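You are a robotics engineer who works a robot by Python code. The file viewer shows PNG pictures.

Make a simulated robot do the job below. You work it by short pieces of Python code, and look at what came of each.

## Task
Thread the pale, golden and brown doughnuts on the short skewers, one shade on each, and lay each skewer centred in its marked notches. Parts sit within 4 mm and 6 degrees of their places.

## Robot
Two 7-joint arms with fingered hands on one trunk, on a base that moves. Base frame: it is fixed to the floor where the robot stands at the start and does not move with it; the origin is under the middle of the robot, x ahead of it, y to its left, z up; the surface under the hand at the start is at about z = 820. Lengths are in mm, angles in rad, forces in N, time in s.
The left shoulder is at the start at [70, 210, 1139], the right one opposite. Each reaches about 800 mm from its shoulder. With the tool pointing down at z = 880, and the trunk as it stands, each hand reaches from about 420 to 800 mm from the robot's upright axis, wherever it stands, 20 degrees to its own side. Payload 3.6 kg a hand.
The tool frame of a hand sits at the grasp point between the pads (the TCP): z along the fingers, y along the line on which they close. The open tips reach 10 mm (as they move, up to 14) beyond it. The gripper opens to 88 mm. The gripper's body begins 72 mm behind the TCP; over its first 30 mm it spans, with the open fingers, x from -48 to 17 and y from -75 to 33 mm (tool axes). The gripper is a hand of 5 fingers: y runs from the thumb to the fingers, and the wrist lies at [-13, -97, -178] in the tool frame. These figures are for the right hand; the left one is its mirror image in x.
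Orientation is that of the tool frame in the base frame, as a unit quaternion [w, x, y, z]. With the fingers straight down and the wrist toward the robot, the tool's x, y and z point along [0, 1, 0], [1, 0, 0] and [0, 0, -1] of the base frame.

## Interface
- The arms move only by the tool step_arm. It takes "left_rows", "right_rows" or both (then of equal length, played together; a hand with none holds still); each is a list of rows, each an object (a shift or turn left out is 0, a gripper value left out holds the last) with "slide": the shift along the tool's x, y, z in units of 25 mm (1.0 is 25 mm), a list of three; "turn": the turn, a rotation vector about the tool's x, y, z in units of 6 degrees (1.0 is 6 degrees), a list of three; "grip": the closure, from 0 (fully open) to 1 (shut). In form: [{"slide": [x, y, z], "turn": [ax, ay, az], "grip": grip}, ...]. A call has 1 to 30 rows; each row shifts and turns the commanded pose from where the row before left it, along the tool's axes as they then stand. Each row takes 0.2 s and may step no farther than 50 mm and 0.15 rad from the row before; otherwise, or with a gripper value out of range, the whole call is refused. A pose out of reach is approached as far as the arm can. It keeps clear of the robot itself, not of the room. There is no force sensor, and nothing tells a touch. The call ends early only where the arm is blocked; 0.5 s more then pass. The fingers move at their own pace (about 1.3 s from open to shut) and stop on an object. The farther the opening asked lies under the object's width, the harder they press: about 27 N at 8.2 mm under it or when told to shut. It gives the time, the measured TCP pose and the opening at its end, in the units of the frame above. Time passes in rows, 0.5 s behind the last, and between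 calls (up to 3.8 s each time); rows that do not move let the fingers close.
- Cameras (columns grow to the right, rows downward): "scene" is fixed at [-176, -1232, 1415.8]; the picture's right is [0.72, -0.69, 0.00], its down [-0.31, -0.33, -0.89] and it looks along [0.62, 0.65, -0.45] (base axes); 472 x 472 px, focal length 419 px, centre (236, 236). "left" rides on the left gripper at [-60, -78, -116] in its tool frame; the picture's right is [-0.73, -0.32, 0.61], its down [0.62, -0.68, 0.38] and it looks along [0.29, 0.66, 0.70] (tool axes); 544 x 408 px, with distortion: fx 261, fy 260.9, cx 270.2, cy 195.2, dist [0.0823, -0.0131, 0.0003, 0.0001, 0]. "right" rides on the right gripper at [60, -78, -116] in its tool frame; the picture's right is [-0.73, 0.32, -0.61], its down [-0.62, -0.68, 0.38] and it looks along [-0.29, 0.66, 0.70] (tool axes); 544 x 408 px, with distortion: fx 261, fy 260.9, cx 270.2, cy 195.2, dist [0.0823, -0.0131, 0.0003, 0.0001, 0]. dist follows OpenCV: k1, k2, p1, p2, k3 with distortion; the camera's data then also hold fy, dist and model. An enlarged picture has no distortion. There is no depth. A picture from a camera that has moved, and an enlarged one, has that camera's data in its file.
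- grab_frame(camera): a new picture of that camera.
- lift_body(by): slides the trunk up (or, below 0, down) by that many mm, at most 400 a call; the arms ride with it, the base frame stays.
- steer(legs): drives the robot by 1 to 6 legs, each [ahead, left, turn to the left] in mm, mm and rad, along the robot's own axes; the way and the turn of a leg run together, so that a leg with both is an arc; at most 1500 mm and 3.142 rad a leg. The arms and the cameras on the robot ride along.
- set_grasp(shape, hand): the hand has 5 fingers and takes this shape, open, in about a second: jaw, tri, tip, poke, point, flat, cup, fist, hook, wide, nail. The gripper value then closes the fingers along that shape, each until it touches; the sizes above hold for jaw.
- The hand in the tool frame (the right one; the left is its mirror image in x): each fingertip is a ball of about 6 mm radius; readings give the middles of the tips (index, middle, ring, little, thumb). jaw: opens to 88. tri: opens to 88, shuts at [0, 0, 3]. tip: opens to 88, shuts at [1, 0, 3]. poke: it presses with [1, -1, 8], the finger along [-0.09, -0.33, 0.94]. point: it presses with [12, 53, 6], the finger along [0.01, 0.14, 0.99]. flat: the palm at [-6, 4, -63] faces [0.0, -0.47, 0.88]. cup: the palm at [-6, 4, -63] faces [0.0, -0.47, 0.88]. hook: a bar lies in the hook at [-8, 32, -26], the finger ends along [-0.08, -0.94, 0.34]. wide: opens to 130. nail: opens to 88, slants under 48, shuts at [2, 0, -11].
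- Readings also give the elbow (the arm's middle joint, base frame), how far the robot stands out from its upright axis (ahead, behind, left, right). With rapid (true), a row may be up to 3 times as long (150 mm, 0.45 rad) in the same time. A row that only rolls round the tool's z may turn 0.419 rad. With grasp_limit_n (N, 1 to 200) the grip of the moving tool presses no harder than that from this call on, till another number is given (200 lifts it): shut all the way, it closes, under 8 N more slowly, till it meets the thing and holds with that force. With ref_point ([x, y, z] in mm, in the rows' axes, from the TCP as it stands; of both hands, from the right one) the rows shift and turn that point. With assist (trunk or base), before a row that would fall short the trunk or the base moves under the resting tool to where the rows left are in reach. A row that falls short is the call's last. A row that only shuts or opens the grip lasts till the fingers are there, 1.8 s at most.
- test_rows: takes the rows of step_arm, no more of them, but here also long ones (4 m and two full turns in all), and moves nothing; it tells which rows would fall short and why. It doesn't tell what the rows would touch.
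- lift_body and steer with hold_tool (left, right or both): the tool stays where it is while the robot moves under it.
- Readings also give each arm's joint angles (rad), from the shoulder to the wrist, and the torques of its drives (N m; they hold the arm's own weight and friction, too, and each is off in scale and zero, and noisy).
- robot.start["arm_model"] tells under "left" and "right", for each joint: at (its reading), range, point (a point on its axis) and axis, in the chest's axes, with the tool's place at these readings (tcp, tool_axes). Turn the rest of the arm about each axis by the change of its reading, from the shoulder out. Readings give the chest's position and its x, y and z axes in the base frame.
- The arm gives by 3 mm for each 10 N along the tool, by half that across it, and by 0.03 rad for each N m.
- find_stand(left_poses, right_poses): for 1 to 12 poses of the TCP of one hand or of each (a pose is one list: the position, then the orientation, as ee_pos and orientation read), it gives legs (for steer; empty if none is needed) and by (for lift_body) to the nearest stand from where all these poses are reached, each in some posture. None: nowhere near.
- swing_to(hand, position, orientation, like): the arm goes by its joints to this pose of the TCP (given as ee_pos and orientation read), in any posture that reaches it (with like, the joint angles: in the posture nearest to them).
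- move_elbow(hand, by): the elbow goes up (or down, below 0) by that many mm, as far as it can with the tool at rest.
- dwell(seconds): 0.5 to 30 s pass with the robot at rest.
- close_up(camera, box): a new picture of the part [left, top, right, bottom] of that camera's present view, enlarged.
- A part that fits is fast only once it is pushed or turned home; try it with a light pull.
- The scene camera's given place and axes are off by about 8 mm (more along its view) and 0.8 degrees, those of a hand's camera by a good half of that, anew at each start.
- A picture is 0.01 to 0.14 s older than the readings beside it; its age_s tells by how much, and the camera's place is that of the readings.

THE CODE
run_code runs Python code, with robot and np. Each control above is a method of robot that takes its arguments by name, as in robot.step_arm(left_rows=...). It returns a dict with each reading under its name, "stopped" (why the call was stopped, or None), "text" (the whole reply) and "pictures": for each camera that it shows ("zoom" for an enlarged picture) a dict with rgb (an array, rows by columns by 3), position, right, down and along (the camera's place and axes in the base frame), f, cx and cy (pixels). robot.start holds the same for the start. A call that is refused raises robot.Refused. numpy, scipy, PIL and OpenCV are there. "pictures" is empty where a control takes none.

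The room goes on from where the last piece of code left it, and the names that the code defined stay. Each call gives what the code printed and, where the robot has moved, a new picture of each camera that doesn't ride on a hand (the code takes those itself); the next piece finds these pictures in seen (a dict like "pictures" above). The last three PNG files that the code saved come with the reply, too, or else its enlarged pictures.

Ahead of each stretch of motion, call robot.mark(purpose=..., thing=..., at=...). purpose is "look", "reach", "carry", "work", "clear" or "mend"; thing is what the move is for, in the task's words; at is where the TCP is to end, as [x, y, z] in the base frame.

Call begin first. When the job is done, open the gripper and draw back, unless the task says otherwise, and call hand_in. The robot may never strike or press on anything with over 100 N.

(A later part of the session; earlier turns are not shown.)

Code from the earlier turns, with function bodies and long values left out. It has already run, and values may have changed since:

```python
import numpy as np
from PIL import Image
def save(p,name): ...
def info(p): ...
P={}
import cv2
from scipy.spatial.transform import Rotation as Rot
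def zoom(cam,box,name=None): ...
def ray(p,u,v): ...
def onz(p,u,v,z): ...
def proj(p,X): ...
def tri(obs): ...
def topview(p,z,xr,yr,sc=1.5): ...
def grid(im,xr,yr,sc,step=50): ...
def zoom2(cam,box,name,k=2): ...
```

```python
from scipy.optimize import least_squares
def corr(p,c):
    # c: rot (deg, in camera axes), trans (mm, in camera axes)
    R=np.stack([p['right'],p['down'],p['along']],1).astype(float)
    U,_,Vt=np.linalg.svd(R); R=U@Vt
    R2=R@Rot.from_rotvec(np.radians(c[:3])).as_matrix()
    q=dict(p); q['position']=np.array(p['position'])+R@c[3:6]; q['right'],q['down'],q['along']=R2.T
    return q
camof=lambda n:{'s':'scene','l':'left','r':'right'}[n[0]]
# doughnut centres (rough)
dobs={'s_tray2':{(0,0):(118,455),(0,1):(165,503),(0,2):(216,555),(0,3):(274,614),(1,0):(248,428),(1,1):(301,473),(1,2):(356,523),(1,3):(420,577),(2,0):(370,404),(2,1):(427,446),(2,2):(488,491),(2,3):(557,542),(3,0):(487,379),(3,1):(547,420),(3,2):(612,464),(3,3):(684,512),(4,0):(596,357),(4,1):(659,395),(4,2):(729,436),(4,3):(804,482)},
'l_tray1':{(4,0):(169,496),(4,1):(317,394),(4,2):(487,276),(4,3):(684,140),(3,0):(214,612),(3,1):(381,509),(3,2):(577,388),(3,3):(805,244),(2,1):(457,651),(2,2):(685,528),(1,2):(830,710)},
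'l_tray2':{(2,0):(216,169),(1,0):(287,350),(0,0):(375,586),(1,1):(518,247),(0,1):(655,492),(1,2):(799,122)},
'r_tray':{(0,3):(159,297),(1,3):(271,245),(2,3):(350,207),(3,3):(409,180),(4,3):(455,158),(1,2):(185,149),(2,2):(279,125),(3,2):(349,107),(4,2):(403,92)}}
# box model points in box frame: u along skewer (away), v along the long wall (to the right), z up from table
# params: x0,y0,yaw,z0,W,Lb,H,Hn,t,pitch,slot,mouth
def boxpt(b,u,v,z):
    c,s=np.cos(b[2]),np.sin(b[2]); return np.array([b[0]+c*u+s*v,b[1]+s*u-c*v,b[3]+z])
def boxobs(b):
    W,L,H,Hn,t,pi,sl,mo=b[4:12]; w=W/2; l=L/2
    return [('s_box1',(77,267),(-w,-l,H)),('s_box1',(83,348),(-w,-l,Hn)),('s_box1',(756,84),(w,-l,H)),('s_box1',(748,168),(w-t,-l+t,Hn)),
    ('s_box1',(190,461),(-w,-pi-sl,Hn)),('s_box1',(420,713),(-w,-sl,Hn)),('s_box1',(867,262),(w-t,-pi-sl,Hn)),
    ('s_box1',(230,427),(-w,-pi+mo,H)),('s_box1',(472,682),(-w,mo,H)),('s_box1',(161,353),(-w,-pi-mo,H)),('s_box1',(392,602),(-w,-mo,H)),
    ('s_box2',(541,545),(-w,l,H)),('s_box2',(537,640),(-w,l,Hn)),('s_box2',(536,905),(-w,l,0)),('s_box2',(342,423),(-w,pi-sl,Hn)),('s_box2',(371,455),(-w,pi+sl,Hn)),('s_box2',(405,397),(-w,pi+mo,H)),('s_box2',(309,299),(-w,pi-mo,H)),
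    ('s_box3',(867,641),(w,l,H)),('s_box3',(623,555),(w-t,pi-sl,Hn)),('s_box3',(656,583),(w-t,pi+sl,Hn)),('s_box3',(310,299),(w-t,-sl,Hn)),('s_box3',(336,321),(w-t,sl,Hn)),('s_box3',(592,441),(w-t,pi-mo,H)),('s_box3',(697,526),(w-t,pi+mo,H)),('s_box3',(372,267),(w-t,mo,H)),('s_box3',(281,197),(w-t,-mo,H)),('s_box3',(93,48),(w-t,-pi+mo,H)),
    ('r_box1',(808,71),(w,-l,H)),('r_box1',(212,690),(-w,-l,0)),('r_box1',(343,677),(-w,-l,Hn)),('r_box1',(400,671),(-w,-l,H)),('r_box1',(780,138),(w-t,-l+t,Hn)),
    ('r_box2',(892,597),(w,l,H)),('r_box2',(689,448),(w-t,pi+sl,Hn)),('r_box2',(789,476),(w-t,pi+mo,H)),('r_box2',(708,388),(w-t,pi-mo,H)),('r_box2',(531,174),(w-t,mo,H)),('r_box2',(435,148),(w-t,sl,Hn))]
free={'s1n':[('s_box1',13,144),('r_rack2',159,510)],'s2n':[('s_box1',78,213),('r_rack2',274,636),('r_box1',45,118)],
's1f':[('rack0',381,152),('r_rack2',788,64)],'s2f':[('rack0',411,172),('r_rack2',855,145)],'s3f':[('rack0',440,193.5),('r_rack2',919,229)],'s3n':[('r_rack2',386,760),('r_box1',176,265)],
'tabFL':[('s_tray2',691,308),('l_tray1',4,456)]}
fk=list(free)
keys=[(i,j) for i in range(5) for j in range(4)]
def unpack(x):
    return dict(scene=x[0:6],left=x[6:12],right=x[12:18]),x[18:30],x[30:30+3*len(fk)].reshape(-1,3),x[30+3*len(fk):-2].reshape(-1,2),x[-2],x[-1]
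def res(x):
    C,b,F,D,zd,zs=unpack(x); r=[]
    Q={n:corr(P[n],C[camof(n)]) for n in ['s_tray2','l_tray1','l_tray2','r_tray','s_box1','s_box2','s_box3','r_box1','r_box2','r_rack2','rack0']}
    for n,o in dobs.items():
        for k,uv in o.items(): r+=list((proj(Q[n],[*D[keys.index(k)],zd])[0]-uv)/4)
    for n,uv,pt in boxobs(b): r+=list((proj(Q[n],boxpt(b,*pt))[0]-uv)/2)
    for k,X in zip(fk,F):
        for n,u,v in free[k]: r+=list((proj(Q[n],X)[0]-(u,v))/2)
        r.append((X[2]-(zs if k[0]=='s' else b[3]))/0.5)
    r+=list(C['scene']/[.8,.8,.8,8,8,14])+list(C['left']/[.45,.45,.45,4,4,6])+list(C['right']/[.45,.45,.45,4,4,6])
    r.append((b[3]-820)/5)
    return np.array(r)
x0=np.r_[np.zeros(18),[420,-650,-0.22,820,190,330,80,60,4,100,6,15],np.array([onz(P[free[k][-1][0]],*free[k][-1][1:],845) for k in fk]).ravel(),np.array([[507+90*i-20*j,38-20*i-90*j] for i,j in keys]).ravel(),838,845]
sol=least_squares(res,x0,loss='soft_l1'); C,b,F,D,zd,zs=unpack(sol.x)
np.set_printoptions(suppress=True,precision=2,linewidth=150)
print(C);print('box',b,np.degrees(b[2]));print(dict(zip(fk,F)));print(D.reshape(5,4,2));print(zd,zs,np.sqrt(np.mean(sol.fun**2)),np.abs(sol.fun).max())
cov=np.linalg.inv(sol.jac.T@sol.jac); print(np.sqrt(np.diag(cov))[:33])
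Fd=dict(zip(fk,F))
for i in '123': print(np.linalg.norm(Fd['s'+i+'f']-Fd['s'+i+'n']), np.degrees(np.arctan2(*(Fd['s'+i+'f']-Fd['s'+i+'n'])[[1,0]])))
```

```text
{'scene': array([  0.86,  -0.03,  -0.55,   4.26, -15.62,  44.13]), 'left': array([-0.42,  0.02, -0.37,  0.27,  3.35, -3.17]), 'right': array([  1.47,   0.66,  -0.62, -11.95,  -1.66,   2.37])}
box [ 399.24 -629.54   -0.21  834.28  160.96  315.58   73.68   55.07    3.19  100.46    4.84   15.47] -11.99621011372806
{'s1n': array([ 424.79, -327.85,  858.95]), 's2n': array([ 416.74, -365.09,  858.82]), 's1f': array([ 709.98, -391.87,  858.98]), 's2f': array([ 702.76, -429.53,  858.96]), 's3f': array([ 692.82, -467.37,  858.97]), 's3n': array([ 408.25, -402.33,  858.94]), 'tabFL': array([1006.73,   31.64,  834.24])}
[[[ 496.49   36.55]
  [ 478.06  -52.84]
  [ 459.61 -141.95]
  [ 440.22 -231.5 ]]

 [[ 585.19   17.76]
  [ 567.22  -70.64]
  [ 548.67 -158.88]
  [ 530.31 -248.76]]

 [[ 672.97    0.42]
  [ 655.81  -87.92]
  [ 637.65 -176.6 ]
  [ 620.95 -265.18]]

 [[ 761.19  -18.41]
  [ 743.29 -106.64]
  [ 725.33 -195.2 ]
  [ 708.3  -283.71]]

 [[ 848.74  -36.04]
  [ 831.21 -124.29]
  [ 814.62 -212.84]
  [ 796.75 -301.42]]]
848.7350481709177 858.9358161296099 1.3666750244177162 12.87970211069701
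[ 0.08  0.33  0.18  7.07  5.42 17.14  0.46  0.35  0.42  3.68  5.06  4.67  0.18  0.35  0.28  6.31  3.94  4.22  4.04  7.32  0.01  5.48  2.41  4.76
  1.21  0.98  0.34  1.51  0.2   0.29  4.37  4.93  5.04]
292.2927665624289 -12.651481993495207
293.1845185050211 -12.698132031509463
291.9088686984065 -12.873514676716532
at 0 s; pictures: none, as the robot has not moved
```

```python
Q={n:corr(P[n],C[camof(n)]) for n in ['s_tray2','l_tray1','l_tray2','r_tray','s_box1','s_box2','s_box3','r_box1','r_box2','r_rack2','rack0']}
for n,o in dobs.items():
    print(n,[ (k,np.round(proj(Q[n],[*D[keys.index(k)],zd])[0]-uv,0).tolist()) for k,uv in o.items()])
for n,uv,pt in boxobs(b): print(n,uv,proj(Q[n],boxpt(b,*pt))[0]-uv)
for k,X in zip(fk,F):
    for n,u,v in free[k]: print(k,n,proj(Q[n],X)[0]-(u,v))
def pose(r,h):
    q=r[h+'_orientation']; return np.array(r[h+'_ee_pos'],float),Rot.from_quat([q[1],q[2],q[3],q[0]]).as_matrix()
def draw(p,pts,name,rad=None,col=(0,255,0),lines=()):
    im=np.ascontiguousarray(np.asarray(p['rgb']).astype(np.uint8))
    for X in pts:
        uv=proj(p,X)[0]; d=(np.array(X)-p['position'])@np.array(p['along'])
        if d<5: continue
        c=tuple(int(round(x*16)) for x in uv)
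        cv2.circle(im,c,24,col,-1,cv2.LINE_AA,4)
        if rad: cv2.circle(im,c,int(rad*p['f']/d*16),col,1,cv2.LINE_AA,4)
    for L in lines:
        uv=proj(p,L); cv2.polylines(im,[np.round(uv*16).astype(np.int32)],False,col,1,cv2.LINE_AA,4)
    Image.fromarray(im).save(name+'.png')
st=robot.start
for h,box in (('left',[180,140,350,360]),('right',[200,140,370,370])):
    q=zoom2(h,box,h[0]+'_fing'); pp,R=pose(st,h)
    draw(q,[pp+R@np.array(t) for t in st[h+'_fingertips']],h[0]+'_fing',6)
q=zoom2('scene',[110,140,190,210],'s_fing'); pp,R=pose(st,'left')
draw(corr(q,C['scene']),[pp+R@np.array(t) for t in st['left_fingertips']],'s_fing',6)
```

```text
s_tray2 [((0, 0), [0.0, -2.0]), ((0, 1), [-0.0, -1.0]), ((0, 2), [-0.0, -0.0]), ((0, 3), [-2.0, 1.0]), ((1, 0), [1.0, -1.0]), ((1, 1), [-0.0, -1.0]), ((1, 2), [0.0, -1.0]), ((1, 3), [-0.0, 1.0]), ((2, 0), [1.0, -1.0]), ((2, 1), [0.0, -1.0]), ((2, 2), [0.0, 0.0]), ((2, 3), [0.0, 0.0]), ((3, 0), [1.0, 1.0]), ((3, 1), [-0.0, -0.0]), ((3, 2), [-0.0, -0.0]), ((3, 3), [0.0, -0.0]), ((4, 0), [0.0, 0.0]), ((4, 1), [-0.0, 0.0]), ((4, 2), [-0.0, 1.0]), ((4, 3), [-0.0, 0.0])]
l_tray1 [((4, 0), [-0.0, 0.0]), ((4, 1), [-0.0, -0.0]), ((4, 2), [-1.0, -1.0]), ((4, 3), [-1.0, -1.0]), ((3, 0), [-0.0, 0.0]), ((3, 1), [0.0, -0.0]), ((3, 2), [-1.0, -0.0]), ((3, 3), [-0.0, -0.0]), ((2, 1), [0.0, 0.0]), ((2, 2), [-0.0, 0.0]), ((1, 2), [1.0, 0.0])]
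l_tray2 [((2, 0), [0.0, 1.0]), ((1, 0), [0.0, 1.0]), ((0, 0), [0.0, 0.0]), ((1, 1), [0.0, -0.0]), ((0, 1), [0.0, -0.0]), ((1, 2), [0.0, 0.0])]
r_tray [((0, 3), [2.0, -1.0]), ((1, 3), [0.0, -1.0]), ((2, 3), [-1.0, -0.0]), ((3, 3), [-1.0, 2.0]), ((4, 3), [-2.0, 3.0]), ((1, 2), [1.0, -2.0]), ((2, 2), [-0.0, 0.0]), ((3, 2), [-1.0, 3.0]), ((4, 2), [-1.0, 5.0])]
s_box1 (77, 267) [-0.14  0.35]
s_box1 (83, 348) [-0.78 -2.01]
s_box1 (756, 84) [-0.93 -1.34]
s_box1 (748, 168) [ 1.88 -1.35]
s_box1 (190, 461) [-0.64  1.4 ]
s_box1 (420, 713) [1.05 1.14]
s_box1 (867, 262) [ 0.32 -0.18]
s_box1 (230, 427) [-1.17  1.22]
s_box1 (472, 682) [-1.76  1.76]
s_box1 (161, 353) [1.13 4.61]
s_box1 (392, 602) [-0.49 -1.58]
s_box2 (541, 545) [-0.07 -1.69]
s_box2 (537, 640) [ 2.35 -2.7 ]
s_box2 (536, 905) [-1.13 -0.8 ]
s_box2 (342, 423) [-0.03 -0.15]
s_box2 (371, 455) [ 0.18 -0.41]
s_box2 (405, 397) [-0.98  1.39]
s_box2 (309, 299) [ 0.68 -0.47]
s_box3 (867, 641) [ 0.56 -0.06]
s_box3 (623, 555) [-1.02  0.37]
s_box3 (656, 583) [-1.   -0.88]
s_box3 (310, 299) [-1.23  2.55]
s_box3 (336, 321) [0.77 3.24]
s_box3 (592, 441) [0.39 0.33]
s_box3 (697, 526) [ 2.13 -0.61]
s_box3 (372, 267) [-0.11  0.68]
s_box3 (281, 197) [ 0.5 -0.5]
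s_box3 (93, 48) [0.55 0.48]
r_box1 (808, 71) [-0.23 -1.02]
r_box1 (212, 690) [-5.12  6.44]
r_box1 (343, 677) [ 4.75 -0.38]
r_box1 (400, 671) [ 3.63 -2.25]
r_box1 (780, 138) [-22.16 -25.76]
r_box2 (892, 597) [-0.03 -6.74]
r_box2 (689, 448) [-0.27  1.41]
r_box2 (789, 476) [-0.99  5.31]
r_box2 (708, 388) [2.42 0.72]
r_box2 (531, 174) [-0.5  0. ]
r_box2 (435, 148) [-0.25  1.  ]
s1n s_box1 [0.02 0.03]
s1n r_rack2 [-0.02 -0.01]
s2n s_box1 [-0.05 -0.53]
s2n r_rack2 [0.1  0.38]
s2n r_box1 [-0.   -0.12]
s1f rack0 [ 0.53 -0.06]
s1f r_rack2 [-0.37  0.12]
s2f rack0 [ 0.97 -1.3 ]
s2f r_rack2 [-0.72  0.49]
s3f rack0 [ 1.42 -2.03]
s3f r_rack2 [-1.04  0.68]
s3n r_rack2 [-0.73  0.38]
s3n r_box1 [ 0.6  -0.32]
tabFL s_tray2 [-0.16 -0.75]
tabFL l_tray1 [ 0.24 -0.08]
at 0 s; pictures: l_fing.png, r_fing.png, s_fing.png
```

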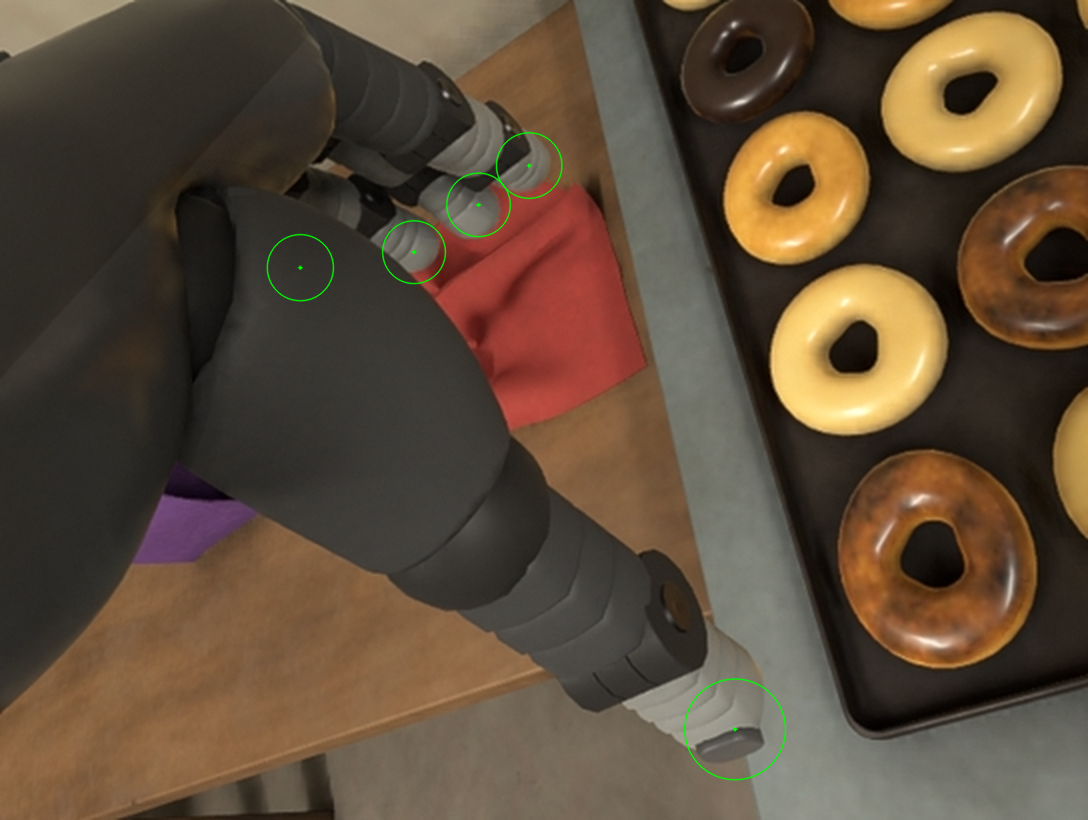

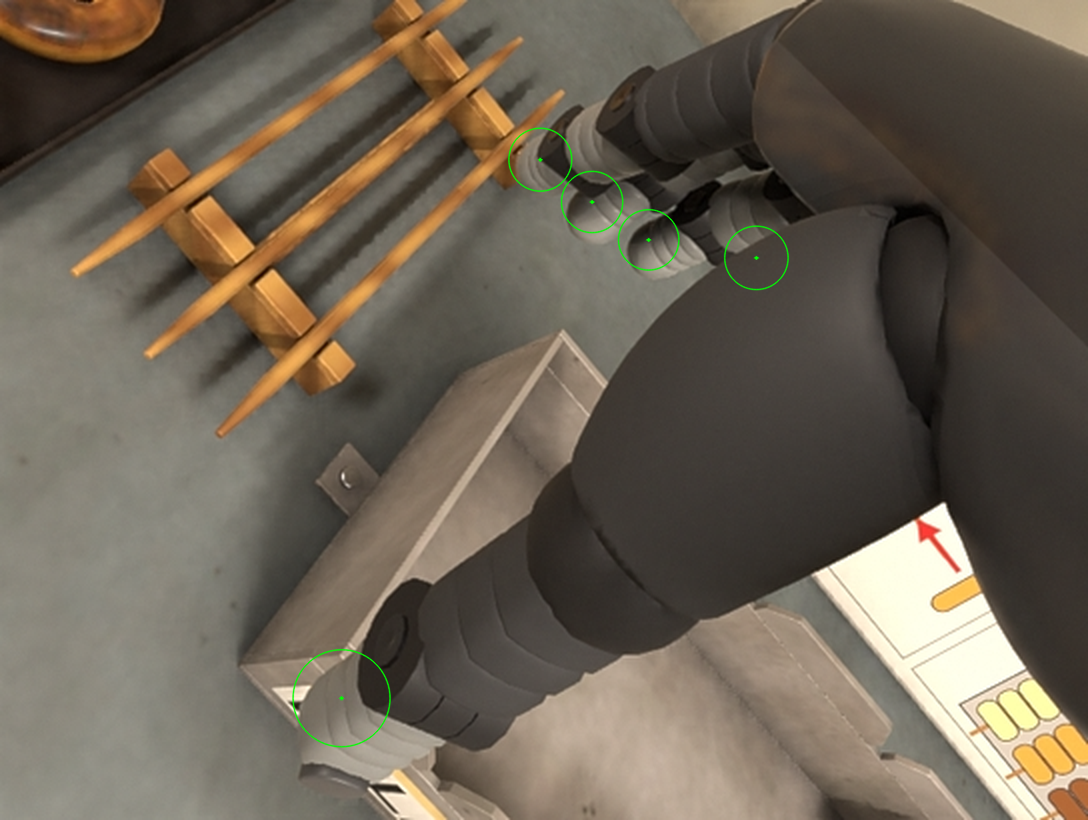

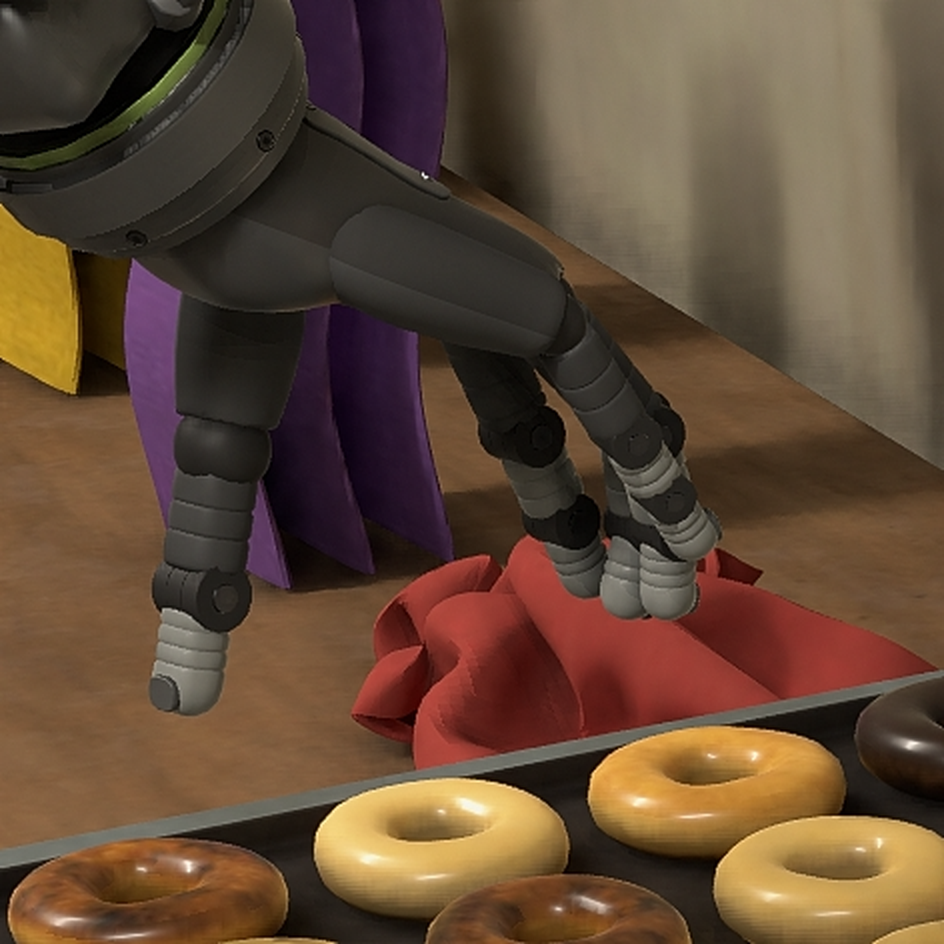

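```python
from scipy.ndimage import map_coordinates, gaussian_filter
def rays(p,uv):
    uv=np.atleast_2d(np.array(uv,float)); fx=p['f']; fy=p.get('fy',fx)
    if p.get('dist') is not None:
        K=np.array([[fx,0,p['cx']],[0,fy,p['cy']],[0,0,1.]]); xy=cv2.undistortPoints(uv[:,None,:],K,np.array(p['dist'],float))[:,0]
    else: xy=(uv-[p['cx'],p['cy']])/[fx,fy]
    d=xy[:,:1]*np.array(p['right'])+xy[:,1:]*np.array(p['down'])+np.array(p['along'])
    return np.array(p['position'],float), d/np.linalg.norm(d,axis=1)[:,None]
TH=np.linspace(0,2*np.pi,72,endpoint=False)
def basis(n):
    n=np.array(n,float)/np.linalg.norm(n); a=np.cross(n,[0,1,0] if abs(n[1])<0.9 else [1,0,0]); a/=np.linalg.norm(a); return a,np.cross(n,a),n
def sil(o,c,n,Rm,rm,hz=None,th=TH,inner=False):
    # silhouette points of a torus (elliptic section rm x hz)
    hz=hz or rm
    a,bb,n=basis(n); e=np.cos(th)[:,None]*a+np.sin(th)[:,None]*bb
    X=c+Rm*e
    for it in range(3):
        v=o-X; vr=(v*e).sum(1); vz=v@n
        ph=np.arctan2(-vr/rm,vz/hz); ph=np.where((np.cos(ph)<0)^inner,ph+np.pi,ph)
        X=c+(Rm+rm*np.cos(ph))[:,None]*e+(hz*np.sin(ph))[:,None]*n
    return X
def edge_pts(p,c,n,Rm,rm,hz,rng=5.0,thr=18):
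    o=np.array(p['position']); uv=proj(p,sil(o,c,n,Rm,rm,hz))
    t=np.roll(uv,-1,0)-np.roll(uv,1,0); nr=np.stack([t[:,1],-t[:,0]],1); nr/=np.linalg.norm(nr,axis=1)[:,None]
    if ((uv-uv.mean(0))*nr).sum()<0: nr=-nr
    im=np.asarray(p['rgb']).astype(float); g=gaussian_filter(im[...,0]-0.6*im[...,2],0.7)
    px=p['f']/((c-o)@p['along']); s=np.linspace(-rng*px,rng*px,61)
    pts=uv[:,None,:]+s[None,:,None]*nr[:,None,:]
    ok=(pts[...,0].min(1)>1)&(pts[...,0].max(1)<g.shape[1]-2)&(pts[...,1].min(1)>1)&(pts[...,1].max(1)<g.shape[0]-2)
    val=map_coordinates(g,[pts[...,1],pts[...,0]],order=1,mode='nearest')
    dv=-(val[:,4:]-val[:,:-4]); k=dv.argmax(1)
    ok&=(dv.max(1)>thr*0.4)&(k>0)&(k<dv.shape[1]-1)
    out=np.array([val[i,min(k[i]+8,60):min(k[i]+14,61)].mean() for i in range(len(k))]); inn=np.array([val[i,max(k[i]-8,0):max(k[i]-1,1)].mean() for i in range(len(k))])
    ok&=(out<45)&(inn-out>thr)
    return uv+s[k+2][:,None]*nr, nr, ok
zoom2('right',[0,0,290,220],'r_tray2')
imgs=['s_tray2','l_tray1','l_tray2','r_tray2']
burnt=[(2,3),(3,0)]
def getE(C,D,zd,shape,rng):
    E=[]
    for n in imgs:
        q=corr(P[n],C[camof(n)])
        for ki,k in enumerate(keys):
            if k in burnt: continue
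            c=np.r_[D[ki],zd]
            if (c-q['position'])@q['along']<50: continue
            e,nr,ok=edge_pts(q,c,[0,0,1],*shape,rng=rng)
            if ok.sum()>30: E.append((n,ki,e[ok],nr[ok],TH[ok]))
    return E
E=getE(C,D,zd,(26,12,12),5)
print([(e[0],keys[e[1]],len(e[2])) for e in E])
for n in imgs[:1]+imgs[2:]:
    im=np.ascontiguousarray(P[n]['rgb']).copy()
    for e in E:
        if e[0]==n:
            for u in e[2]: cv2.circle(im,(int(round(u[0])),int(round(u[1]))),1,(0,255,0),-1)
    Image.fromarray(im).save('e_'+n+'.png')
```

```text
[('s_tray2', (0, 0), 38), ('s_tray2', (0, 1), 34), ('s_tray2', (0, 3), 55), ('s_tray2', (1, 0), 38), ('s_tray2', (1, 1), 41), ('s_tray2', (1, 2), 34), ('s_tray2', (1, 3), 68), ('s_tray2', (2, 0), 39), ('s_tray2', (2, 1), 41), ('s_tray2', (2, 2), 38), ('s_tray2', (3, 1), 55), ('s_tray2', (3, 2), 46), ('s_tray2', (3, 3), 57), ('s_tray2', (4, 0), 39), ('s_tray2', (4, 1), 46), ('s_tray2', (4, 2), 50), ('s_tray2', (4, 3), 61), ('l_tray1', (1, 1), 33), ('l_tray1', (1, 2), 53), ('l_tray1', (2, 0), 54), ('l_tray1', (2, 1), 72), ('l_tray1', (2, 2), 72), ('l_tray1', (3, 1), 71), ('l_tray1', (3, 2), 72), ('l_tray1', (3, 3), 70), ('l_tray1', (4, 0), 71), ('l_tray1', (4, 1), 69), ('l_tray1', (4, 2), 72), ('l_tray1', (4, 3), 69), ('l_tray2', (0, 0), 72), ('l_tray2', (0, 1), 64), ('l_tray2', (0, 2), 37), ('l_tray2', (1, 0), 72), ('l_tray2', (1, 1), 72), ('l_tray2', (1, 2), 59), ('l_tray2', (2, 0), 72), ('l_tray2', (2, 1), 50), ('r_tray2', (0, 2), 45), ('r_tray2', (0, 3), 72), ('r_tray2', (1, 1), 55), ('r_tray2', (1, 2), 72), ('r_tray2', (1, 3), 72), ('r_tray2', (2, 1), 56), ('r_tray2', (2, 2), 70), ('r_tray2', (3, 1), 42), ('r_tray2', (3, 2), 61), ('r_tray2', (3, 3), 54), ('r_tray2', (4, 2), 32)]
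at 0 s; pictures: e_s_tray2.png, e_l_tray2.png, e_r_tray2.png
```

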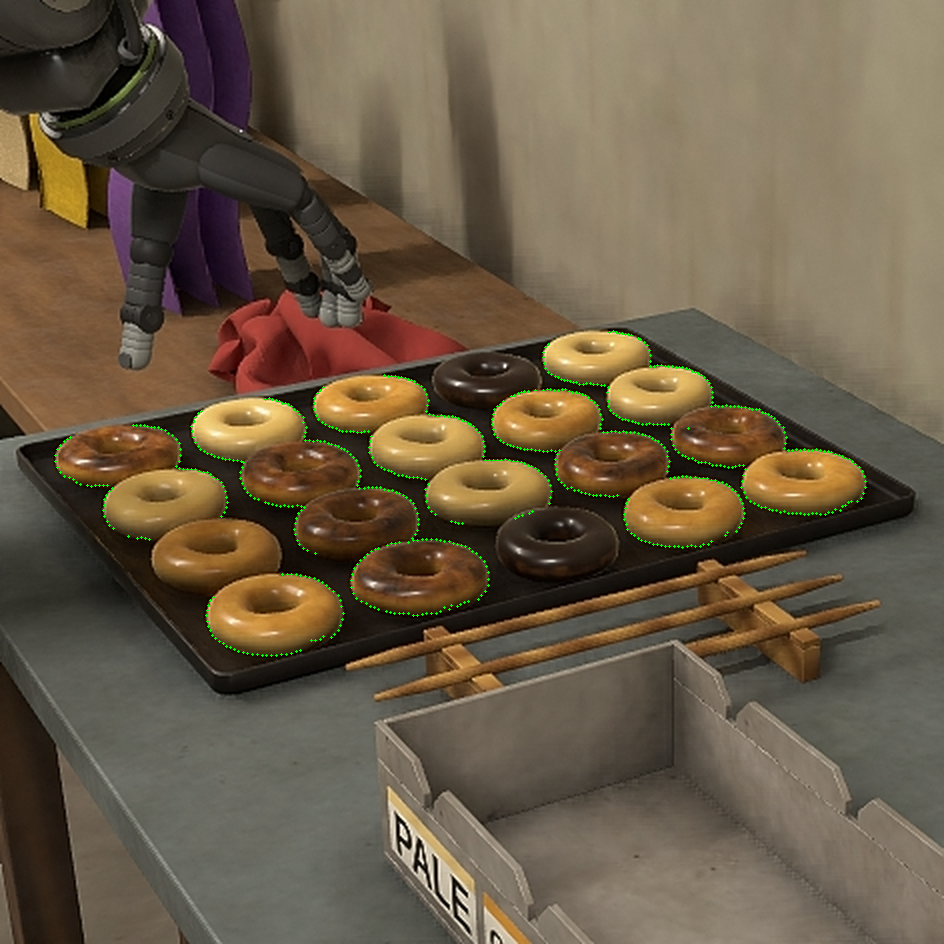

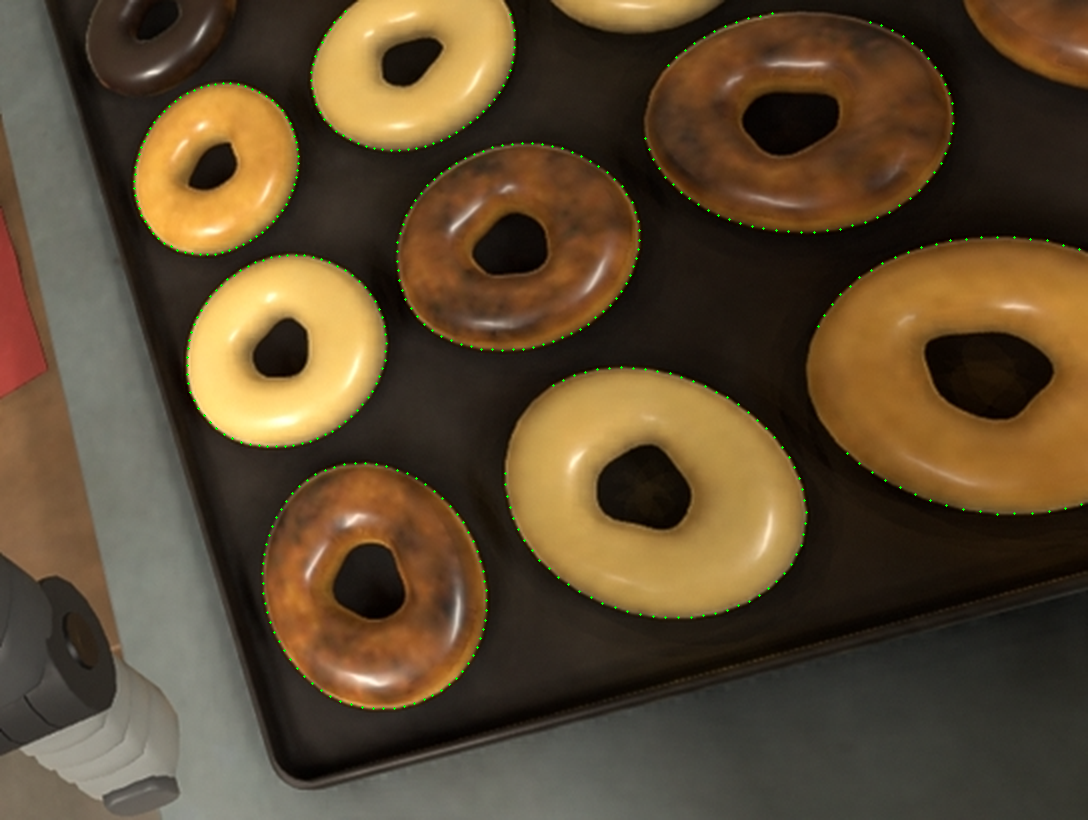

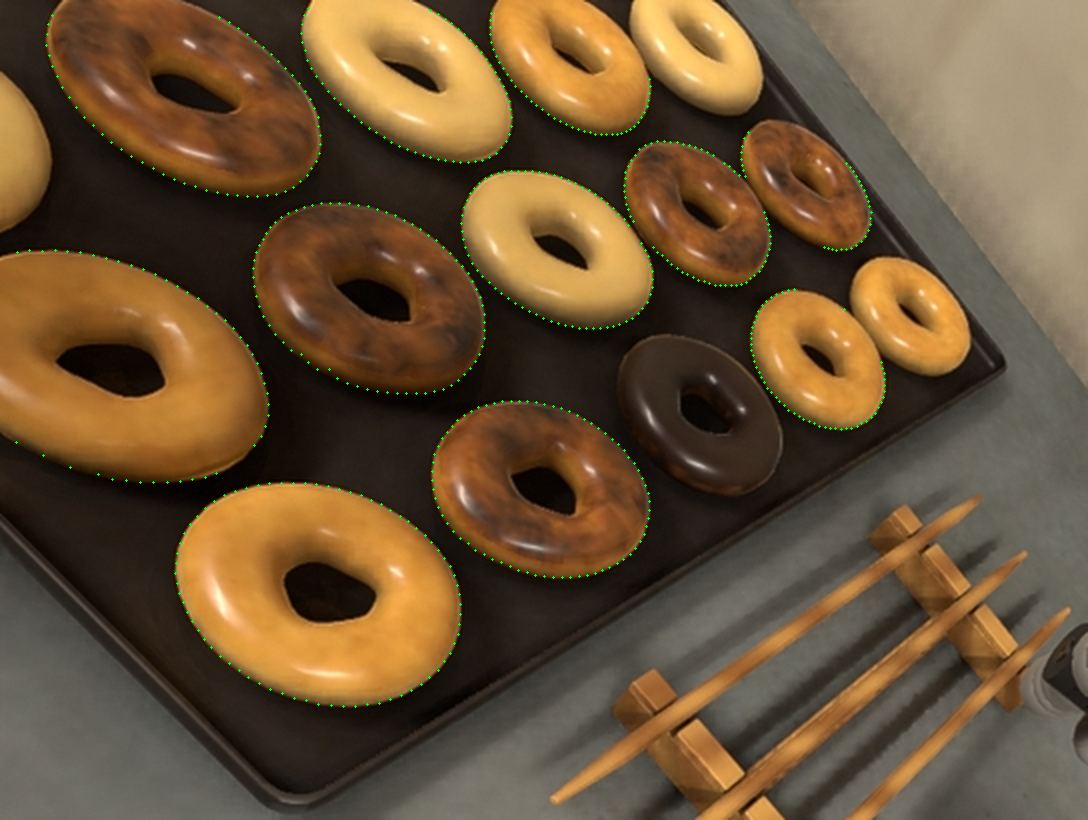

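```python
pl,Rl=pose(st,'left'); pr,Rr=pose(st,'right')
tipsR=np.array([[5,49,2],[-9,50,3],[-23,50,0],[-36,48,-16],[0,-50,1.]]); tipsL=tipsR*[-1,1,1]
anch=[('r_fing',pr+Rr@tipsR[1],(597,213),5),('r_fing',pr+Rr@tipsR[2],(655,248),5),('r_fing',pr+Rr@tipsR[4],(345,745),10),
('l_fing',pl+Rl@tipsL[1],(470,207),5),('l_fing',pl+Rl@tipsL[2],(415,247),5),('l_fing',pl+Rl@tipsL[4],(722,720),10),
('s_fing',pr+Rr@tipsR[4],(190,688),4),('s_fing',pr+Rr@tipsR[1],(668,594),4),('s_fing',pr+Rr@tipsR[2],(626,592),4)]
# (in the scene picture the nearest finger is the little one)
anch=anch[:7]+[('s_fing',pr+Rr@tipsR[2],(668,594),4),('s_fing',pr+Rr@tipsR[1],(626,592),4)]
def unpack2(x):
    n=30+3*len(fk)
    return dict(scene=x[0:6],left=x[6:12],right=x[12:18]),x[18:30],x[30:n].reshape(-1,3),x[n:n+40].reshape(-1,2),x[n+40],x[n+41],x[n+42:n+45]
names=['s_tray2','l_tray1','l_tray2','r_tray2','r_tray','s_box1','s_box2','s_box3','r_box1','r_box2','r_rack2','rack0','r_fing','l_fing','s_fing']
def res2(x,parts=False):
    C,b,F,D,zd,zs,sh=unpack2(x); r={}
    Q={n:corr(P[n],C[camof(n)]) for n in names}
    r['edge']=np.concatenate([((proj(Q[n],sil(Q[n]['position'],np.r_[D[ki],zd],[0,0,1],sh[0]-sh[1],sh[1],sh[2],th))-e)*nr).sum(1)/4 for n,ki,e,nr,th in E])
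    r['cen']=np.concatenate([(proj(Q[n],[*D[keys.index(k)],zd])[0]-uv)/8 for n,o in dobs.items() for k,uv in o.items()])
    r['box']=np.concatenate([(proj(Q[n],boxpt(b,*pt))[0]-uv)/2 for n,uv,pt in boxobs(b) if uv not in[(780,138),(161,353)]])
    r['free']=np.concatenate([(proj(Q[n],X)[0]-(u,v))/2 for k,X in zip(fk,F) for n,u,v in free[k]])
    r['z']=np.array([(X[2]-(zs if k[0]=='s' else b[3]))/0.5 for k,X in zip(fk,F)])
    r['anch']=np.concatenate([(proj(Q[n],X)[0]-uv)/s for n,X,uv,s in anch])
    r['prior']=np.r_[C['scene']/[.8,.8,.8,8,8,14],C['left']/[.45,.45,.45,4,4,6],C['right']/[.45,.45,.45,4,4,6],(b[3]-820)/10]
    return r if parts else np.concatenate(list(r.values()))
x=np.r_[sol.x,38,12,12]
for it in range(2):
    s2=least_squares(res2,x,loss='soft_l1',x_scale='jac',max_nfev=30); x=s2.x
    C,b,F,D,zd,zs,sh=unpack2(x); E=getE(C,D,zd,(sh[0]-sh[1],sh[1],sh[2]),3)
print(C);print('box',b,np.degrees(b[2]));Fd=dict(zip(fk,F));print(Fd);print(D.reshape(5,4,2));print(zd,zs,sh)
rp=res2(x,True)
for k,v in rp.items(): print(k,np.sqrt(np.mean(v**2)),np.abs(v).max())
print(rp['anch'],rp['box'])
for i in '123': print(np.linalg.norm(Fd['s'+i+'f']-Fd['s'+i+'n']), np.degrees(np.arctan2(*(Fd['s'+i+'f']-Fd['s'+i+'n'])[[1,0]])))
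```

```text
{'scene': array([ 0.93,  0.46, -0.24, 10.62, -3.67, -1.23]), 'left': array([-0.28, -0.2 , -0.47,  2.3 , -1.  , -8.76]), 'right': array([ 0.48,  0.48, -0.31, -2.91, -0.65,  1.8 ])}
box [ 398.39 -650.51   -0.22  823.58  166.53  328.24   76.34   56.96    2.91  104.39    5.09   16.01] -12.64616919595324
{'s1n': array([ 428.58, -337.25,  849.29]), 's2n': array([ 419.78, -375.86,  849.14]), 's1f': array([ 717.8 , -406.37,  849.42]), 's2f': array([ 710.15, -444.92,  849.43]), 's3f': array([ 699.69, -483.69,  849.43]), 's3n': array([ 410.46, -414.47,  849.35]), 'tabFL': array([1035.87,   30.54,  823.51])}
[[[ 503.41   35.9 ]
  [ 484.62  -56.31]
  [ 465.39 -147.75]
  [ 446.62 -238.68]]

 [[ 595.31   16.34]
  [ 576.27  -75.27]
  [ 557.35 -166.49]
  [ 538.09 -257.56]]

 [[ 686.59   -1.46]
  [ 668.12  -93.64]
  [ 649.12 -184.98]
  [ 631.04 -275.73]]

 [[ 777.06  -22.29]
  [ 758.93 -112.31]
  [ 740.9  -203.88]
  [ 721.94 -295.88]]

 [[ 868.73  -38.38]
  [ 850.36 -131.36]
  [ 833.14 -222.86]
  [ 814.04 -314.5 ]]]
839.7577012408366 849.3456849726325 [39.92 17.08 13.25]
edge 0.6293669562697319 1.7935066295724287
cen 0.3679719048491689 1.4522090056633914
box 0.782437601409219 2.8003950671058533
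free 3.94913219530564 9.472677355187457
z 0.19806769731904164 0.4014823338213773
anch 1.0271690274997187 2.3207249951040128
prior 0.7769731360584239 1.4599646386755916
[ 0.46  0.28  0.75  1.05  1.05 -1.79  0.26  0.23 -0.62 -0.31 -1.44 -2.32 -1.25 -0.06 -0.71  1.19  0.29  1.06] [ 0.06 -0.   -0.23 -1.05 -1.24 -0.4   0.51 -0.85 -0.16  0.7   0.53  0.47  0.25  0.14 -0.5   0.42 -0.96  0.58 -0.13 -0.9   0.1  -0.82  1.36 -1.09
 -0.23 -0.36 -0.14 -0.23  0.13 -0.16 -0.69  0.34  0.35 -0.4  -0.12  0.59 -0.46  0.32 -0.24 -0.14 -0.58  1.43  0.59  1.91  0.4   0.26  1.09 -0.37
 -0.06  0.31  0.42 -0.12  0.31  0.3  -0.02 -0.16 -2.37  1.23  0.94 -0.3  -0.07 -0.51 -0.26 -2.8  -0.22  0.01 -0.75  2.28  1.26  0.28 -0.05 -0.04
  0.26  0.17]
297.36531062892857 -13.441274107688724
298.46232638709074 -13.379570753506536
297.39554556781627 -13.458148377676599
at 0 s; pictures: none, as the robot has not moved
```

```python
print(s2.status,s2.nfev,s2.cost)
s2=least_squares(res2,x,x_scale='jac',max_nfev=40); x2=s2.x
C,b,F,D,zd,zs,sh=unpack2(x2)
print(s2.status,s2.nfev,s2.cost)
print(C);print('box',b,np.degrees(b[2]));Fd=dict(zip(fk,F));print(Fd);print(zd,zs,sh)
rp=res2(x2,True)
for k,v in rp.items(): print(k,np.sqrt(np.mean(v**2)),np.abs(v).max())
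Q={n:corr(P[n],C[camof(n)]) for n in names}
for k,X in zip(fk,F):
    for n,u,v in free[k]: print(k,n,proj(Q[n],X)[0]-(u,v))
for n in names: print(n,info(P[n]))
```

```text
2 7 387.15930527436393
2 5 525.828370257095
{'scene': array([ 0.95,  0.23, -0.49, 13.92, -6.31,  8.66]), 'left': array([ -0.76,  -0.49,  -0.85,   3.86,  -2.65, -11.77]), 'right': array([ 1.1 ,  0.67, -0.52, -4.54,  1.42,  3.54])}
box [ 401.25 -647.32   -0.21  826.27  165.37  325.59   75.48   56.29    2.69  103.43    5.03   15.83] -12.277001927596709
{'s1n': array([ 428.82, -337.04,  852.1 ]), 's2n': array([ 420.43, -375.17,  851.88]), 's1f': array([ 715.83, -402.91,  852.71]), 's2f': array([ 708.07, -441.07,  852.74]), 's3f': array([ 697.56, -479.37,  852.81]), 's3n': array([ 411.31, -413.18,  852.45]), 'tabFL': array([1031.82,   35.05,  826.06])}
841.9217195083578 852.4492981205021 [39.82 19.01 13.84]
edge 0.6502816171812543 1.8585354336602056
cen 0.38193946106758775 1.4502753895006748
box 0.8933937124726193 2.8702396661136333
free 1.8759409879370816 3.795217770107371
z 0.662583153120157 1.1296709060222838
anch 1.6981671106867642 3.1328336293781036
prior 1.2647968897145803 2.4438942105253165
s1n s_box1 [-0.83 -1.29]
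s1n r_rack2 [0.81 0.33]
s2n s_box1 [-1.12 -2.01]
s2n r_rack2 [0.58 0.52]
s2n r_box1 [0.56 0.05]
s1f rack0 [ 6.3  -6.05]
s1f r_rack2 [-4.66  2.88]
s2f rack0 [ 6.96 -6.83]
s2f r_rack2 [-5.37  3.33]
s3f rack0 [ 7.59 -7.03]
s3f r_rack2 [-6.09  3.65]
s3n r_rack2 [-0.72  0.38]
s3n r_box1 [ 0.61 -0.32]
tabFL s_tray2 [-2.42 -0.95]
tabFL l_tray1 [-0.22 -2.48]
s_tray2 {'position': [-176.0, -1232.0, 1415.8], 'right': [0.7232, -0.6907, 0.0], 'down': [-0.3122, -0.3269, -0.892], 'along': [0.6161, 0.6451, -0.452], 'f': 2195.2, 'cx': 713.7, 'cy': 582.7, 'age_s': 0.042}
l_tray1 {'position': [390.8, -54.8, 1251.4], 'right': [-0.3215, -0.726, -0.608], 'down': [-0.6826, 0.6226, -0.3826], 'along': [0.6563, 0.292, -0.6957], 'f': 1081.0, 'cx': 13.7, 'cy': 779.1, 'age_s': 0.038}
l_tray2 {'position': [390.8, -54.8, 1251.4], 'right': [-0.3215, -0.726, -0.608], 'down': [-0.6826, 0.6226, -0.3826], 'along': [0.6563, 0.292, -0.6957], 'f': 1118.0, 'cx': -45.7, 'cy': 193.5, 'age_s': 0.038}
r_tray2 {'position': [263.9, -331.2, 1193.5], 'right': [0.3235, -0.7257, 0.6073], 'down': [-0.6809, -0.6241, -0.3831], 'along': [0.6571, -0.2896, -0.696], 'f': 1005.2, 'cx': 994.3, 'cy': 724.1, 'age_s': 0.025}
r_tray {'position': [263.9, -331.2, 1193.5], 'right': [0.3235, -0.7257, 0.6073], 'down': [-0.6809, -0.6241, -0.3831], 'along': [0.6571, -0.2896, -0.696], 'f': 502.6, 'cx': 496.9, 'cy': 361.8, 'age_s': 0.025}
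s_box1 {'position': [-176.0, -1232.0, 1415.8], 'right': [0.7232, -0.6907, 0.0], 'down': [-0.3122, -0.3269, -0.892], 'along': [0.6161, 0.6451, -0.452], 'f': 4939.2, 'cx': 838.3, 'cy': -46.7, 'age_s': 0.042}
s_box2 {'position': [-176.0, -1232.0, 1415.8], 'right': [0.7232, -0.6907, 0.0], 'down': [-0.3122, -0.3269, -0.892], 'along': [0.6161, 0.6451, -0.452], 'f': 4939.2, 'cx': 484.3, 'cy': -636.7, 'age_s': 0.042}
s_box3 {'position': [-176.0, -1232.0, 1415.8], 'right': [0.7232, -0.6907, 0.0], 'down': [-0.3122, -0.3269, -0.892], 'along': [0.6161, 0.6451, -0.452], 'f': 4939.2, 'cx': 12.3, 'cy': -223.7, 'age_s': 0.042}
r_box1 {'position': [263.9, -331.2, 1193.5], 'right': [0.3235, -0.7257, 0.6073], 'down': [-0.6809, -0.6241, -0.3831], 'along': [0.6571, -0.2896, -0.696], 'f': 1758.2, 'cx': 678.1, 'cy': -164.9, 'age_s': 0.025}
r_box2 {'position': [263.9, -331.2, 1193.5], 'right': [0.3235, -0.7257, 0.6073], 'down': [-0.6809, -0.6241, -0.3831], 'along': [0.6571, -0.2896, -0.696], 'f': 1909.2, 'cx': -88.9, 'cy': -668.9, 'age_s': 0.025}
r_rack2 {'position': [263.9, -331.2, 1193.5], 'right': [0.3235, -0.7257, 0.6073], 'down': [-0.6809, -0.6241, -0.3831], 'along': [0.6571, -0.2896, -0.696], 'f': 1485.2, 'cx': 808.9, 'cy': 397.5, 'age_s': 0.025}
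rack0 {'position': [-176.0, -1232.0, 1415.8], 'right': [0.7232, -0.6907, 0.0], 'down': [-0.3122, -0.3269, -0.892], 'along': [0.6161, 0.6451, -0.452], 'f': 1796.1, 'cx': 304.7, 'cy': 175.9, 'age_s': 0.042}
r_fing {'position': [263.9, -331.2, 1193.5], 'right': [0.3235, -0.7257, 0.6073], 'down': [-0.6809, -0.6241, -0.3831], 'along': [0.6571, -0.2896, -0.696], 'f': 953.2, 'cx': 491.7, 'cy': 201.3, 'age_s': 0.025}
l_fing {'position': [390.8, -54.8, 1251.4], 'right': [-0.3215, -0.726, -0.608], 'down': [-0.6826, 0.6226, -0.3826], 'along': [0.6563, 0.292, -0.6957], 'f': 993.6, 'cx': 563.7, 'cy': 209.9, 'age_s': 0.038}
s_fing {'position': [-176.0, -1232.0, 1415.8], 'right': [0.7232, -0.6907, 0.0], 'down': [-0.3122, -0.3269, -0.892], 'along': [0.6161, 0.6451, -0.452], 'f': 4939.2, 'cx': 1487.3, 'cy': 1192.3, 'age_s': 0.042}
at 0 s; pictures: none, as the robot has not moved
```

```python
def corr(p,c):
    R=np.stack([p['right'],p['down'],p['along']],1).astype(float)
    U,_,Vt=np.linalg.svd(R); R=U@Vt
    R2=R@Rot.from_rotvec(np.radians(c[:3])).as_matrix()
    q=dict(p); q['position']=np.array(p['position'])+R@c[3:6]; q['right'],q['down'],q['along']=R2.T
    if len(c)>6:
        q['f']=p['f']*(1+c[6]/100)
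        if 'fy' in p: q['fy']=p['fy']*(1+c[6]/100)
    return q
def unpack2(x):
    n=30+3*len(fk)
    return dict(scene=np.r_[x[0:6],x[-3]],left=np.r_[x[6:12],x[-2]],right=np.r_[x[12:18],x[-1]]),x[18:30],x[30:n].reshape(-1,3),x[n:n+40].reshape(-1,2),x[n+40],x[n+41],x[n+42:n+45]
def res2(x,parts=False):
    C,b,F,D,zd,zs,sh=unpack2(x); r={}
    Q={n:corr(P[n],C[camof(n)]) for n in names}
    r['edge']=np.concatenate([((proj(Q[n],sil(Q[n]['position'],np.r_[D[ki],zd],[0,0,1],sh[0]-sh[1],sh[1],sh[2],th))-e)*nr).sum(1)/6 for n,ki,e,nr,th in E])
    r['cen']=np.concatenate([(proj(Q[n],[*D[keys.index(k)],zd])[0]-uv)/8 for n,o in dobs.items() for k,uv in o.items()])
    r['box']=np.concatenate([(proj(Q[n],boxpt(b,*pt))[0]-uv)/2 for n,uv,pt in boxobs(b) if uv not in[(780,138),(161,353)]])
    r['free']=np.concatenate([(proj(Q[n],X)[0]-(u,v))/2 for k,X in zip(fk,F) for n,u,v in free[k]])
    r['z']=np.array([(X[2]-(zs if k[0]=='s' else b[3]))/ZS for k,X in zip(fk,F)])
    r['anch']=np.concatenate([(proj(Q[n],X)[0]-uv)/s for n,X,uv,s in anch])
    r['prior']=np.r_[C['scene']/[.8,.8,.8,8,8,14,FS],C['left']/[.45,.45,.45,4,4,6,FS],C['right']/[.45,.45,.45,4,4,6,FS],(b[3]-820)/10]
    return r if parts else np.concatenate(list(r.values()))
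for ZS,FS in ((0.5,2),(10,0.01),(10,2)):
    s2=least_squares(res2,np.r_[x2,0,0,0],x_scale='jac',max_nfev=40); x3=s2.x
    C,b,F,D,zd,zs,sh=unpack2(x3)
    print('---',ZS,FS,s2.cost)
    print(C);print('box',b,np.degrees(b[2]));Fd=dict(zip(fk,F));print(Fd);print(zd,zs,sh)
    rp=res2(x3,True)
    print({k:(round(float(np.sqrt(np.mean(v**2))),2),round(float(np.abs(v).max()),2)) for k,v in rp.items()})
```

```text
--- 0.5 2 288.62720843894914
{'scene': array([ 0.93,  0.42, -0.6 ,  9.54, -7.86, 30.68, -1.69]), 'left': array([-0.77, -0.28, -0.85,  2.67, -3.35, -6.52, -1.53]), 'right': array([ 1.26,  0.77, -0.5 , -5.16,  2.32, -1.57,  1.66])}
box [ 401.6  -645.18   -0.21  827.88  164.79  322.42   74.76   55.65    2.65  102.44    4.96   15.68] -12.228080657296905
{'s1n': array([ 428.7 , -337.15,  853.09]), 's2n': array([ 420.44, -375.11,  852.89]), 's1f': array([ 715.64, -403.27,  853.78]), 's2f': array([ 707.9 , -441.1 ,  853.83]), 's3f': array([ 697.42, -479.05,  853.91]), 's3n': array([ 411.46, -412.95,  853.5 ]), 'tabFL': array([1030.76,   32.38,  827.75])}
843.2298724667363 853.5027967221383 [39.72 19.91 14.13]
{'edge': (0.43, 1.34), 'cen': (0.38, 1.46), 'box': (0.92, 3.1), 'free': (1.48, 3.29), 'z': (0.72, 1.22), 'anch': (1.66, 3.18), 'prior': (1.27, 2.8)}
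--- 10 0.01 285.33488799286135
{'scene': array([ 0.82,  0.15, -0.67, 15.01, -8.97, 13.77, -0.  ]), 'left': array([ -1.09,  -0.55,  -0.85,   3.04,  -3.58, -11.37,  -0.  ]), 'right': array([ 1.38,  0.46, -0.67, -3.68,  2.63,  4.71,  0.  ])}
box [ 402.93 -645.86   -0.21  826.38  165.03  323.48   75.22   56.06    2.73  102.75    5.01   15.72] -12.027001921911289
{'s1n': array([ 429.52, -336.74,  850.88]), 's2n': array([ 421.24, -374.99,  850.73]), 's1f': array([ 708.51, -400.04,  859.14]), 's2f': array([ 701.41, -437.63,  858.95]), 's3f': array([ 691.42, -475.38,  858.97]), 's3n': array([ 410.36, -412.12,  855.73]), 'tabFL': array([1036.34,   40.69,  820.11])}
840.4504054481786 855.7338982608198 [39.94 17.46 13.16]
{'edge': (0.44, 1.23), 'cen': (0.39, 1.43), 'box': (0.91, 3.01), 'free': (1.2, 3.26), 'z': (0.41, 0.63), 'anch': (1.58, 3.67), 'prior': (1.32, 3.08)}
--- 10 2 266.2029926859107
{'scene': array([ 0.84,  0.32, -0.83, 12.25, -9.49, 35.36, -2.11]), 'left': array([-1.12, -0.62, -0.84,  2.95, -3.65, -5.34, -1.93]), 'right': array([ 1.48,  0.43, -0.71, -3.72,  2.59, -2.37,  2.12])}
box [ 404.23 -644.69   -0.21  826.42  165.3   321.65   74.89   55.74    2.67  102.21    4.95   15.63] -11.900412368539191
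{'s1n': array([ 430.13, -336.25,  850.4 ]), 's2n': array([ 421.97, -374.6 ,  850.31]), 's1f': array([ 706.29, -399.4 ,  860.98]), 's2f': array([ 699.25, -436.5 ,  860.85]), 's3f': array([ 689.39, -473.75,  860.9 ]), 's3n': array([ 410.61, -411.48,  856.69]), 'tabFL': array([1037.13,   39.72,  822.71])}
840.9283605092139 856.6887127452317 [39.91 17.38 13.25]
{'edge': (0.42, 1.46), 'cen': (0.39, 1.47), 'box': (0.93, 3.26), 'free': (0.99, 2.68), 'z': (0.46, 0.64), 'anch': (1.56, 3.73), 'prior': (1.44, 3.28)}
at 0 s; pictures: none, as the robot has not moved
```

```python
def warp(src,dst):
    h,w=dst['rgb'].shape[:2]; uu,vv=np.meshgrid(np.arange(w),np.arange(h))
    o,d=rays(dst,np.stack([uu.ravel(),vv.ravel()],1)); uv=proj(src,o+d*500).reshape(h,w,2).astype(np.float32)
    return cv2.remap(np.asarray(src['rgb']).astype(np.uint8),uv[...,0],uv[...,1],cv2.INTER_CUBIC)
def cmp(a,bn,n=3):
    A=cv2.cvtColor(warp(P[a],P[bn]),cv2.COLOR_RGB2GRAY).astype(np.float32); B=cv2.GaussianBlur(cv2.cvtColor(np.asarray(P[bn]['rgb']).astype(np.uint8),cv2.COLOR_RGB2GRAY).astype(np.float32),(0,0),2)
    h,w=A.shape; print(a,bn)
    for i in range(n):
        row=[]
        for j in range(n):
            s=(slice(i*h//n,(i+1)*h//n),slice(j*w//n,(j+1)*w//n))
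            try:
                cc,M=cv2.findTransformECC(A[s],B[s],np.eye(2,3,dtype=np.float32),cv2.MOTION_TRANSLATION); row.append((round(float(M[0,2]),1),round(float(M[1,2]),1),round(cc,2)))
            except Exception as e: row.append(None)
        print(row)
P['scene0']=robot.start['pictures']['scene']; print(info(P['scene0']))
for a,bn in (('right0','r_rack2'),('right0','r_tray2'),('right0','r_box2'),('left0','l_tray1'),('scene0','s_tray2'),('s_tray2','rack0'),('scene0','s_box1')): cmp(a,bn)
```

```text
{'position': [-176.0, -1232.0, 1415.8], 'right': [0.7232, -0.6907, 0.0], 'down': [-0.3122, -0.3269, -0.892], 'along': [0.6161, 0.6451, -0.452], 'f': 418.6, 'cx': 236.0, 'cy': 236.0, 'age_s': 0.042}
right0 r_rack2
[(0.9, 0.4, 0.99), (1.7, 1.2, 0.99), (1.2, 1.7, 0.98)]
[(1.0, 1.9, 0.99), (1.1, 2.2, 0.98), (1.2, 1.6, 0.98)]
[(1.0, 2.1, 0.96), (1.6, 2.4, 0.98), (1.3, 2.0, 0.99)]
right0 r_tray2
[(2.3, 0.6, 0.63), (0.8, 0.6, 0.93), (0.9, 1.0, 1.0)]
[(0.7, 1.3, 0.9), (0.7, 1.0, 1.0), (0.9, 1.0, 1.0)]
[(0.9, 1.2, 0.91), (0.8, 1.1, 1.0), (0.6, 1.5, 0.98)]
right0 r_box2
[(1.7, 2.7, 1.0), (4.2, 2.1, 1.0), (1.2, 1.3, 1.0)]
[(2.8, 1.7, 0.99), (1.0, 1.9, 0.98), (2.4, 1.7, 0.99)]
[(3.3, 4.6, 0.97), (-0.7, 2.4, 0.93), (2.8, 1.2, 0.8)]
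left0 l_tray1
[(2.1, -0.3, 0.91), (1.4, 0.7, 0.87), (-0.4, 1.5, 0.8)]
[(1.0, 1.2, 1.0), (0.7, 0.9, 1.0), (-0.1, 1.2, 0.97)]
[(0.8, 1.2, 1.0), (1.0, 1.1, 1.0), (0.5, 1.1, 0.94)]
scene0 s_tray2
[(1.8, 1.7, 0.96), (1.4, 1.6, 0.98), (1.4, 2.2, 0.86)]
[(1.8, 1.7, 0.98), (2.0, 1.6, 0.98), (2.0, 1.7, 0.97)]
[(2.2, 2.1, 0.99), (1.8, 1.6, 0.94), (1.9, 1.6, 0.96)]
s_tray2 rack0
[(0.3, 0.3, 0.98), (0.4, 0.3, 0.98), (0.4, 0.4, 0.98)]
[(0.3, 0.5, 0.97), (0.0, 0.6, 0.97), (0.2, 0.4, 0.94)]
[(0.2, 0.2, 0.92), (0.3, 0.2, 0.99), (0.2, 0.4, 0.96)]
scene0 s_box1
[(4.6, 5.4, 0.95), (4.4, 5.6, 0.91), (5.7, 5.2, 0.89)]
[(4.6, 4.8, 0.86), (5.3, 5.9, 0.95), (5.9, 5.0, 0.97)]
[(4.9, 4.2, 0.88), (3.7, 3.6, 0.85), (2.6, 5.0, 0.91)]
at 0 s; pictures: none, as the robot has not moved
```

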